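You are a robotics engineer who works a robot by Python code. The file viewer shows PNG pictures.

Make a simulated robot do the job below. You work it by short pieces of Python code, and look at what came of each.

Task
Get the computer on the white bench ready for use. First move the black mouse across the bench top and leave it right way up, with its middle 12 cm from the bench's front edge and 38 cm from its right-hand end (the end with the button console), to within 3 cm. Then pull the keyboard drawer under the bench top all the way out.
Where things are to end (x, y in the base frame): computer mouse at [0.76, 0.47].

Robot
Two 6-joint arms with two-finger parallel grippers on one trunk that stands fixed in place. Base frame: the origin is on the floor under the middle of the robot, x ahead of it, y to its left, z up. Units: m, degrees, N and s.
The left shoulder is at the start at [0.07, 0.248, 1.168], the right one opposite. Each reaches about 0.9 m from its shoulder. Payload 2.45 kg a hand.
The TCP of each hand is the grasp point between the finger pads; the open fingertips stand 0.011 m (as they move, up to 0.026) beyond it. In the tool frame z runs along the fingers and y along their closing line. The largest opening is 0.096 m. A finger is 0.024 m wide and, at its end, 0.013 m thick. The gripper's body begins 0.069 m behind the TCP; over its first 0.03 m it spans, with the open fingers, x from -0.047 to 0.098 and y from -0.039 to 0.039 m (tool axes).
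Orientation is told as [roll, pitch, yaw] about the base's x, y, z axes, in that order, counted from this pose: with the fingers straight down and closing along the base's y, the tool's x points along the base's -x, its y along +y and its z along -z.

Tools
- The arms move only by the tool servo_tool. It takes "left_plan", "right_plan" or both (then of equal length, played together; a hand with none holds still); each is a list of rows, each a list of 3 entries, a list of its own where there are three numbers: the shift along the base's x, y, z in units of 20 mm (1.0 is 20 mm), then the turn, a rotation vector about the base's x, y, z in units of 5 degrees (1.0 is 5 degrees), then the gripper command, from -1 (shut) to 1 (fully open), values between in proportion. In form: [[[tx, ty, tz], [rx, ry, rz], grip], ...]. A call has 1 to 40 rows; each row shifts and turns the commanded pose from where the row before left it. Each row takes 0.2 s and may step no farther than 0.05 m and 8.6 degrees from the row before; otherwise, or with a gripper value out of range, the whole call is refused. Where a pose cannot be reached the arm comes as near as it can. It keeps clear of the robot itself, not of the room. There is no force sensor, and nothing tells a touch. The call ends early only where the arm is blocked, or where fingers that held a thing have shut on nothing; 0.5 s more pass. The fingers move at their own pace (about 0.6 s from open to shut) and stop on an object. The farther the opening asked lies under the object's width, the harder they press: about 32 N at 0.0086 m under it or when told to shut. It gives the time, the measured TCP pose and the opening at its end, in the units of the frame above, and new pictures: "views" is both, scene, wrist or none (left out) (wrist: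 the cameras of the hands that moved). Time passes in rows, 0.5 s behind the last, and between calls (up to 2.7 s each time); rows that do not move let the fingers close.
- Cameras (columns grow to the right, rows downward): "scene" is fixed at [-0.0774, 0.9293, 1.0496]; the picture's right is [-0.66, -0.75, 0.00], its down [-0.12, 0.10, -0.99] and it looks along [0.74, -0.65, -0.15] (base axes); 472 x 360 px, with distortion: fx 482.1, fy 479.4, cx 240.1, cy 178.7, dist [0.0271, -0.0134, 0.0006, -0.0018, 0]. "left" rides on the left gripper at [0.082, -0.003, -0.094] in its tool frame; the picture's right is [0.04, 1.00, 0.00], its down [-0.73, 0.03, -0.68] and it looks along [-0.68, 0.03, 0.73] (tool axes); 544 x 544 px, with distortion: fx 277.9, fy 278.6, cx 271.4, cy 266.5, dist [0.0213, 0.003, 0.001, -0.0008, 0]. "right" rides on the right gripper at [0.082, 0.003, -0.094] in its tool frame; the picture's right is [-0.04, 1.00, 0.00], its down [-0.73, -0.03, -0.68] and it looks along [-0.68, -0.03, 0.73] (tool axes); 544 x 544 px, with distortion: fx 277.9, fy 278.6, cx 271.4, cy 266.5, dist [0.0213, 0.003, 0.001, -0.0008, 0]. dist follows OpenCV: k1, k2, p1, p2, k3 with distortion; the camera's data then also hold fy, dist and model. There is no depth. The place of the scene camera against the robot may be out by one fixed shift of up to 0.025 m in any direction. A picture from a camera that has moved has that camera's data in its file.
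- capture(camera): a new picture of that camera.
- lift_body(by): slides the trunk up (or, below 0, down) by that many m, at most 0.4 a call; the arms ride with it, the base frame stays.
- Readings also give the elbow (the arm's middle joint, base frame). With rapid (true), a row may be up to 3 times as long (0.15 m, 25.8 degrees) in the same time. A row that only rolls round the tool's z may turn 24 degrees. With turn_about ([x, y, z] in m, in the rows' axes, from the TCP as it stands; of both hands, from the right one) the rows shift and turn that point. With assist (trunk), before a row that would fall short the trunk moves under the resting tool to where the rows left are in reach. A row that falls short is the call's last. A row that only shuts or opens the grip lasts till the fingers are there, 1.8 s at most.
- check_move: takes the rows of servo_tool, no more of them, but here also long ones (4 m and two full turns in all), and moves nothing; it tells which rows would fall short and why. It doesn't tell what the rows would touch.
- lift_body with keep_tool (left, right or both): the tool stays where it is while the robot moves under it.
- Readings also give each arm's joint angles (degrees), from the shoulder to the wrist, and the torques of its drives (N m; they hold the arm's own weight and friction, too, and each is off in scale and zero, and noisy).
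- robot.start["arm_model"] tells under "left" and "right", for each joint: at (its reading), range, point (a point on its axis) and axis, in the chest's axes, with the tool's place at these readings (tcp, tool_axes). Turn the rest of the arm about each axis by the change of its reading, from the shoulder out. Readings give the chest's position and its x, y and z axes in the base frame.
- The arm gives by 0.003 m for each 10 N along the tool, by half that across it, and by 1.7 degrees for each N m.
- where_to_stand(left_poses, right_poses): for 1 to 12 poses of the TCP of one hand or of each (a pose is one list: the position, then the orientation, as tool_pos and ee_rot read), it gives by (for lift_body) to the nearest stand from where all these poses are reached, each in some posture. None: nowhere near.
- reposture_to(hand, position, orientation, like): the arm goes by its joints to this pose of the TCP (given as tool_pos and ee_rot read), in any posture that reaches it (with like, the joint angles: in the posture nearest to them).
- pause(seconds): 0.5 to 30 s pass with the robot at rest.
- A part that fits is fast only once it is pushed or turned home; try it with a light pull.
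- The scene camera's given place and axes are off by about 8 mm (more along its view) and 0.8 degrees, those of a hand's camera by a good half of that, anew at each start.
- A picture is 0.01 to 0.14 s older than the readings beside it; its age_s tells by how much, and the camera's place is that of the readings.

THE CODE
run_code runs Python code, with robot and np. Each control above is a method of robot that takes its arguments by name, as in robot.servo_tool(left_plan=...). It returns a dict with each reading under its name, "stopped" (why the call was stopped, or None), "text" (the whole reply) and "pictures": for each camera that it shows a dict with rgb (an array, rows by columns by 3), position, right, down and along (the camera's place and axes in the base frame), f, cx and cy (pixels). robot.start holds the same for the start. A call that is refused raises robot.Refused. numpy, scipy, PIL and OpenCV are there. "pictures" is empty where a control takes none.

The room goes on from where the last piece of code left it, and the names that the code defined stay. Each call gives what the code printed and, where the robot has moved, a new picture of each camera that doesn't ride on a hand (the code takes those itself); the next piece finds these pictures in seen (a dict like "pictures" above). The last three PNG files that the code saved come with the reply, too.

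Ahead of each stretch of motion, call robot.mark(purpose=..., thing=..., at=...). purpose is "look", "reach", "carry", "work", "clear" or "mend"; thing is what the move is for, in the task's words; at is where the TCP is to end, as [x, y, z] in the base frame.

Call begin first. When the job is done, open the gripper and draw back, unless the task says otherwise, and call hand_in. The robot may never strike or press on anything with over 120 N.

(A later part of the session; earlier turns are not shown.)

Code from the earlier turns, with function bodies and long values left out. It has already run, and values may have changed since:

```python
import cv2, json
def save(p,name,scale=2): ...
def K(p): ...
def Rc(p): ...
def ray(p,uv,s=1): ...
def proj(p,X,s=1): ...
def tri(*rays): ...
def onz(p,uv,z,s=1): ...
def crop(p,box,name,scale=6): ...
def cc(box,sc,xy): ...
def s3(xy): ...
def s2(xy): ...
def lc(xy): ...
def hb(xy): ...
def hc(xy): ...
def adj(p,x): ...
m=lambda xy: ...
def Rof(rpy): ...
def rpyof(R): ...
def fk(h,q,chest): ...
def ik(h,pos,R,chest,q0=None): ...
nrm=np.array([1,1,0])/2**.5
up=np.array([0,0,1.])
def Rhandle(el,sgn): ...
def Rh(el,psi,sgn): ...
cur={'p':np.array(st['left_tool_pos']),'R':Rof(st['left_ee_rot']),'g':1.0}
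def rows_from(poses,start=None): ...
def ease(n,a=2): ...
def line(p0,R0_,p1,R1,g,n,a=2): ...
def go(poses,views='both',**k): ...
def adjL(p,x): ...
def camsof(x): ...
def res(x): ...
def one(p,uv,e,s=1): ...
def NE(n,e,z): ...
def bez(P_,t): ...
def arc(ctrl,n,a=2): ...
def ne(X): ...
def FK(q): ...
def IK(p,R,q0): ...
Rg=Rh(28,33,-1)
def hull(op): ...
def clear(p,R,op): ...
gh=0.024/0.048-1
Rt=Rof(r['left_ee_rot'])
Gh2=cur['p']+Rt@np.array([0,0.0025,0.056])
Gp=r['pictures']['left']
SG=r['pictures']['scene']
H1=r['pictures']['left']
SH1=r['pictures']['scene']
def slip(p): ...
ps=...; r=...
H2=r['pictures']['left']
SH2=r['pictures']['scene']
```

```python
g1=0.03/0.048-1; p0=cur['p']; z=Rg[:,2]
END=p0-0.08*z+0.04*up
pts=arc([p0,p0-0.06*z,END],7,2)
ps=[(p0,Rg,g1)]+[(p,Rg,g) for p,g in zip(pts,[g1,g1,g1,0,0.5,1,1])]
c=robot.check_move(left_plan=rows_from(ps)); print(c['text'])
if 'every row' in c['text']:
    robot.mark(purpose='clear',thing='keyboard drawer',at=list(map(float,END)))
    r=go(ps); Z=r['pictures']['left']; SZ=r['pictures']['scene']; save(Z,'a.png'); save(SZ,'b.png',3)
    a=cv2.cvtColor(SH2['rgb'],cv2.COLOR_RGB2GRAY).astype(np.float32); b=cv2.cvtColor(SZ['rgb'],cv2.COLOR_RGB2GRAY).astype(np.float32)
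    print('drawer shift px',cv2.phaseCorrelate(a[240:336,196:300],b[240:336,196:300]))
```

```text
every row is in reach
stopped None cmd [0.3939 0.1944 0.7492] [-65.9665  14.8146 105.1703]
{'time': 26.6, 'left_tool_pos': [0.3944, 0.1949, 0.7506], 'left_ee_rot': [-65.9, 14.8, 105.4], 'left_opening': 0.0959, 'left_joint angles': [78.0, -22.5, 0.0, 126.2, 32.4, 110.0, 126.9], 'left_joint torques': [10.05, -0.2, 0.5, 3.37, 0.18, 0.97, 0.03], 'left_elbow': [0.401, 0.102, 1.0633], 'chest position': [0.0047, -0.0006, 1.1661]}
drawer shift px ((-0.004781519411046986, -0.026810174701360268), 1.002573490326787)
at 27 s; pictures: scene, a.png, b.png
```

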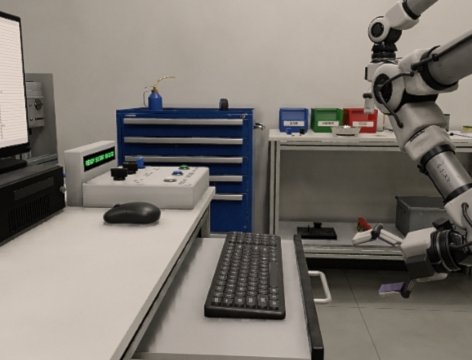

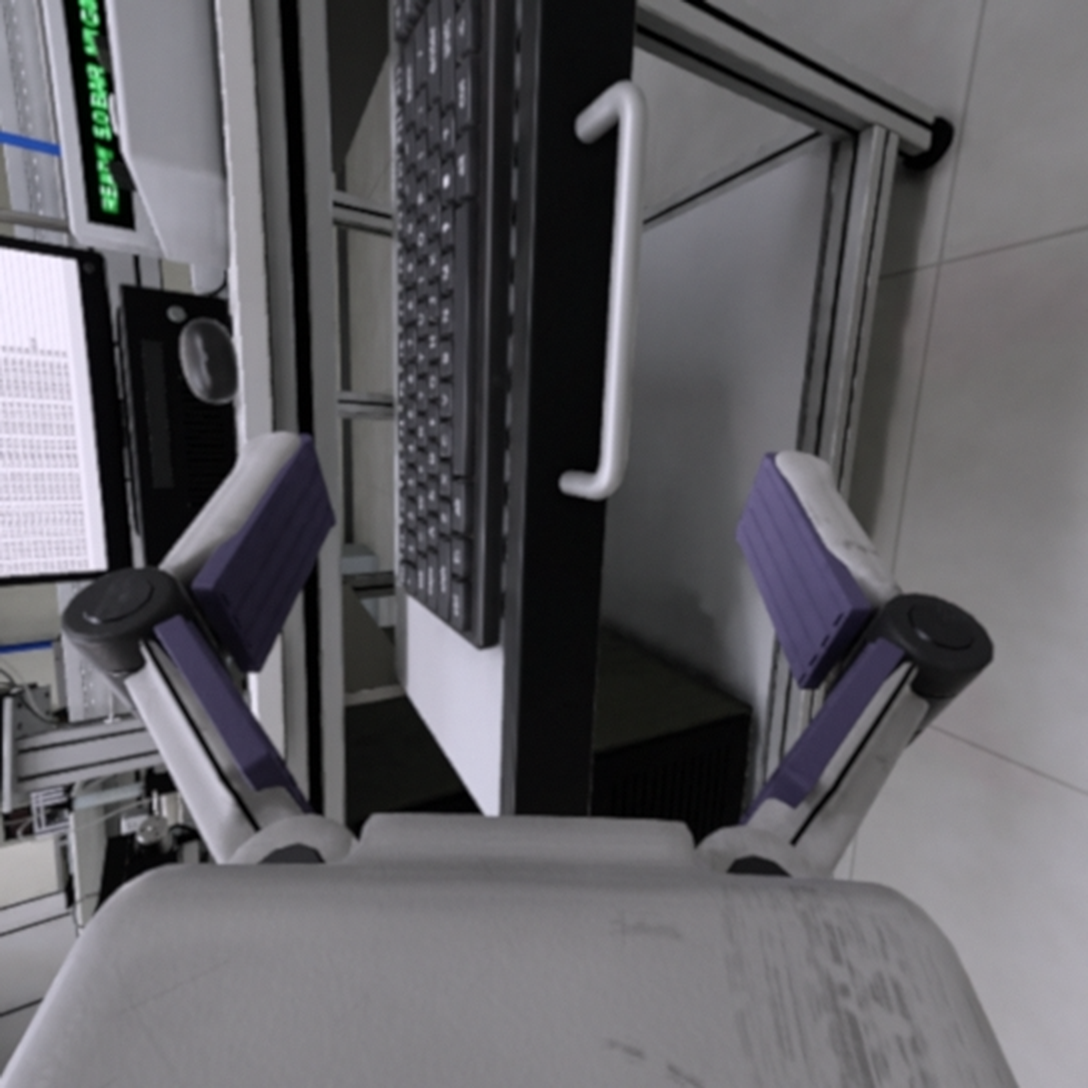

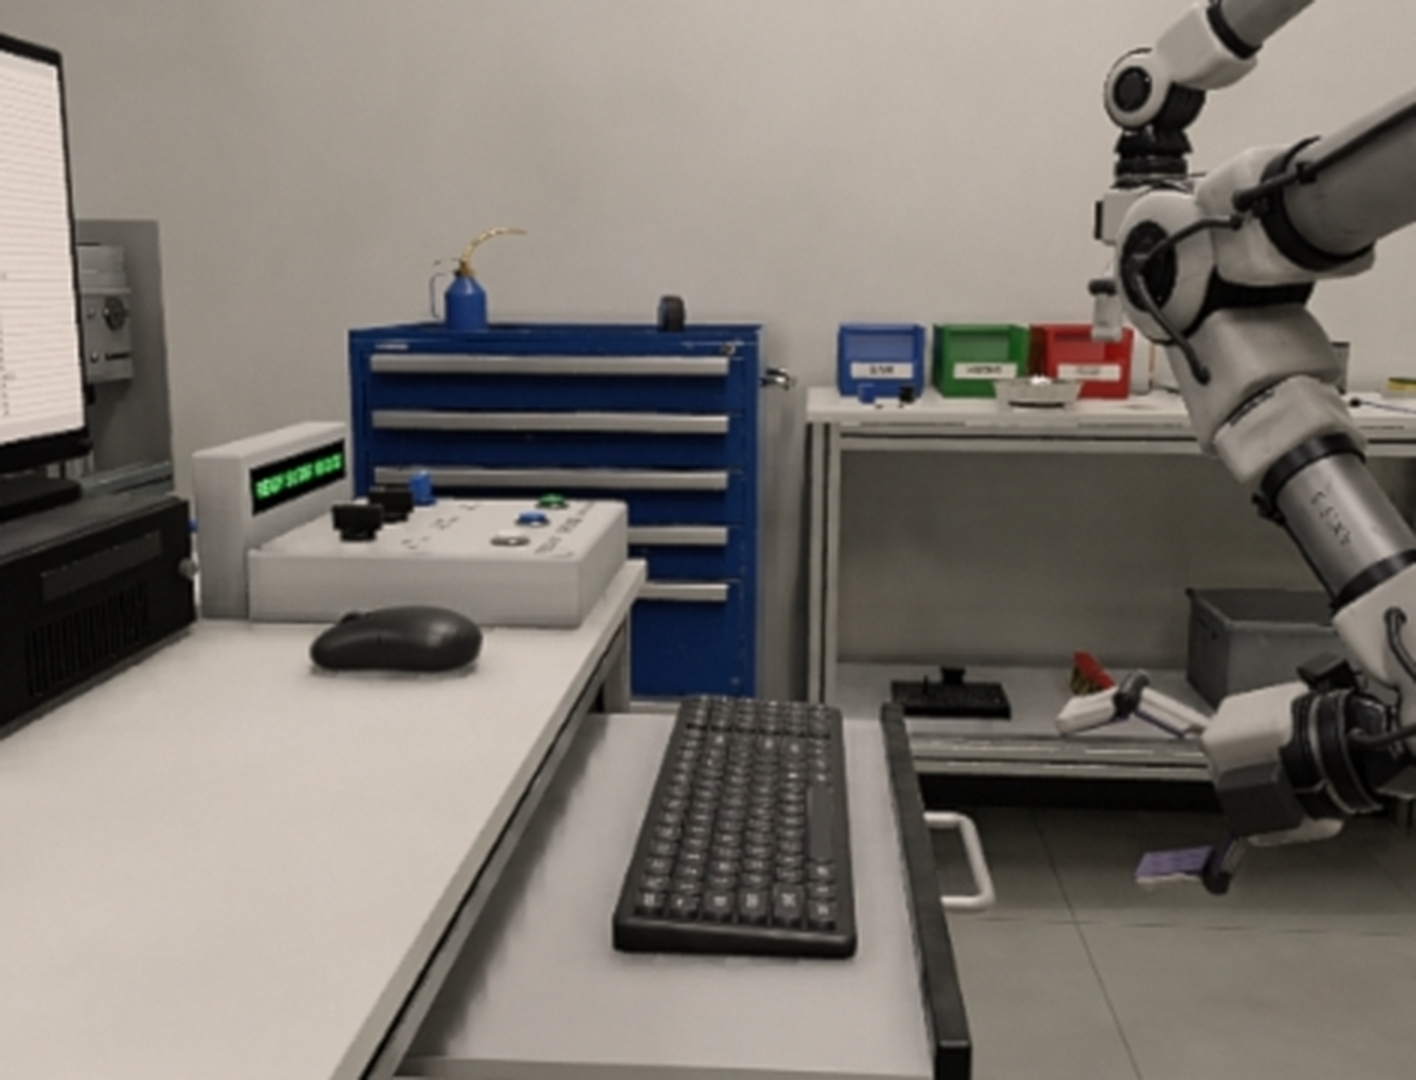

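Request:
hand_in()

```text
Handed in.
```

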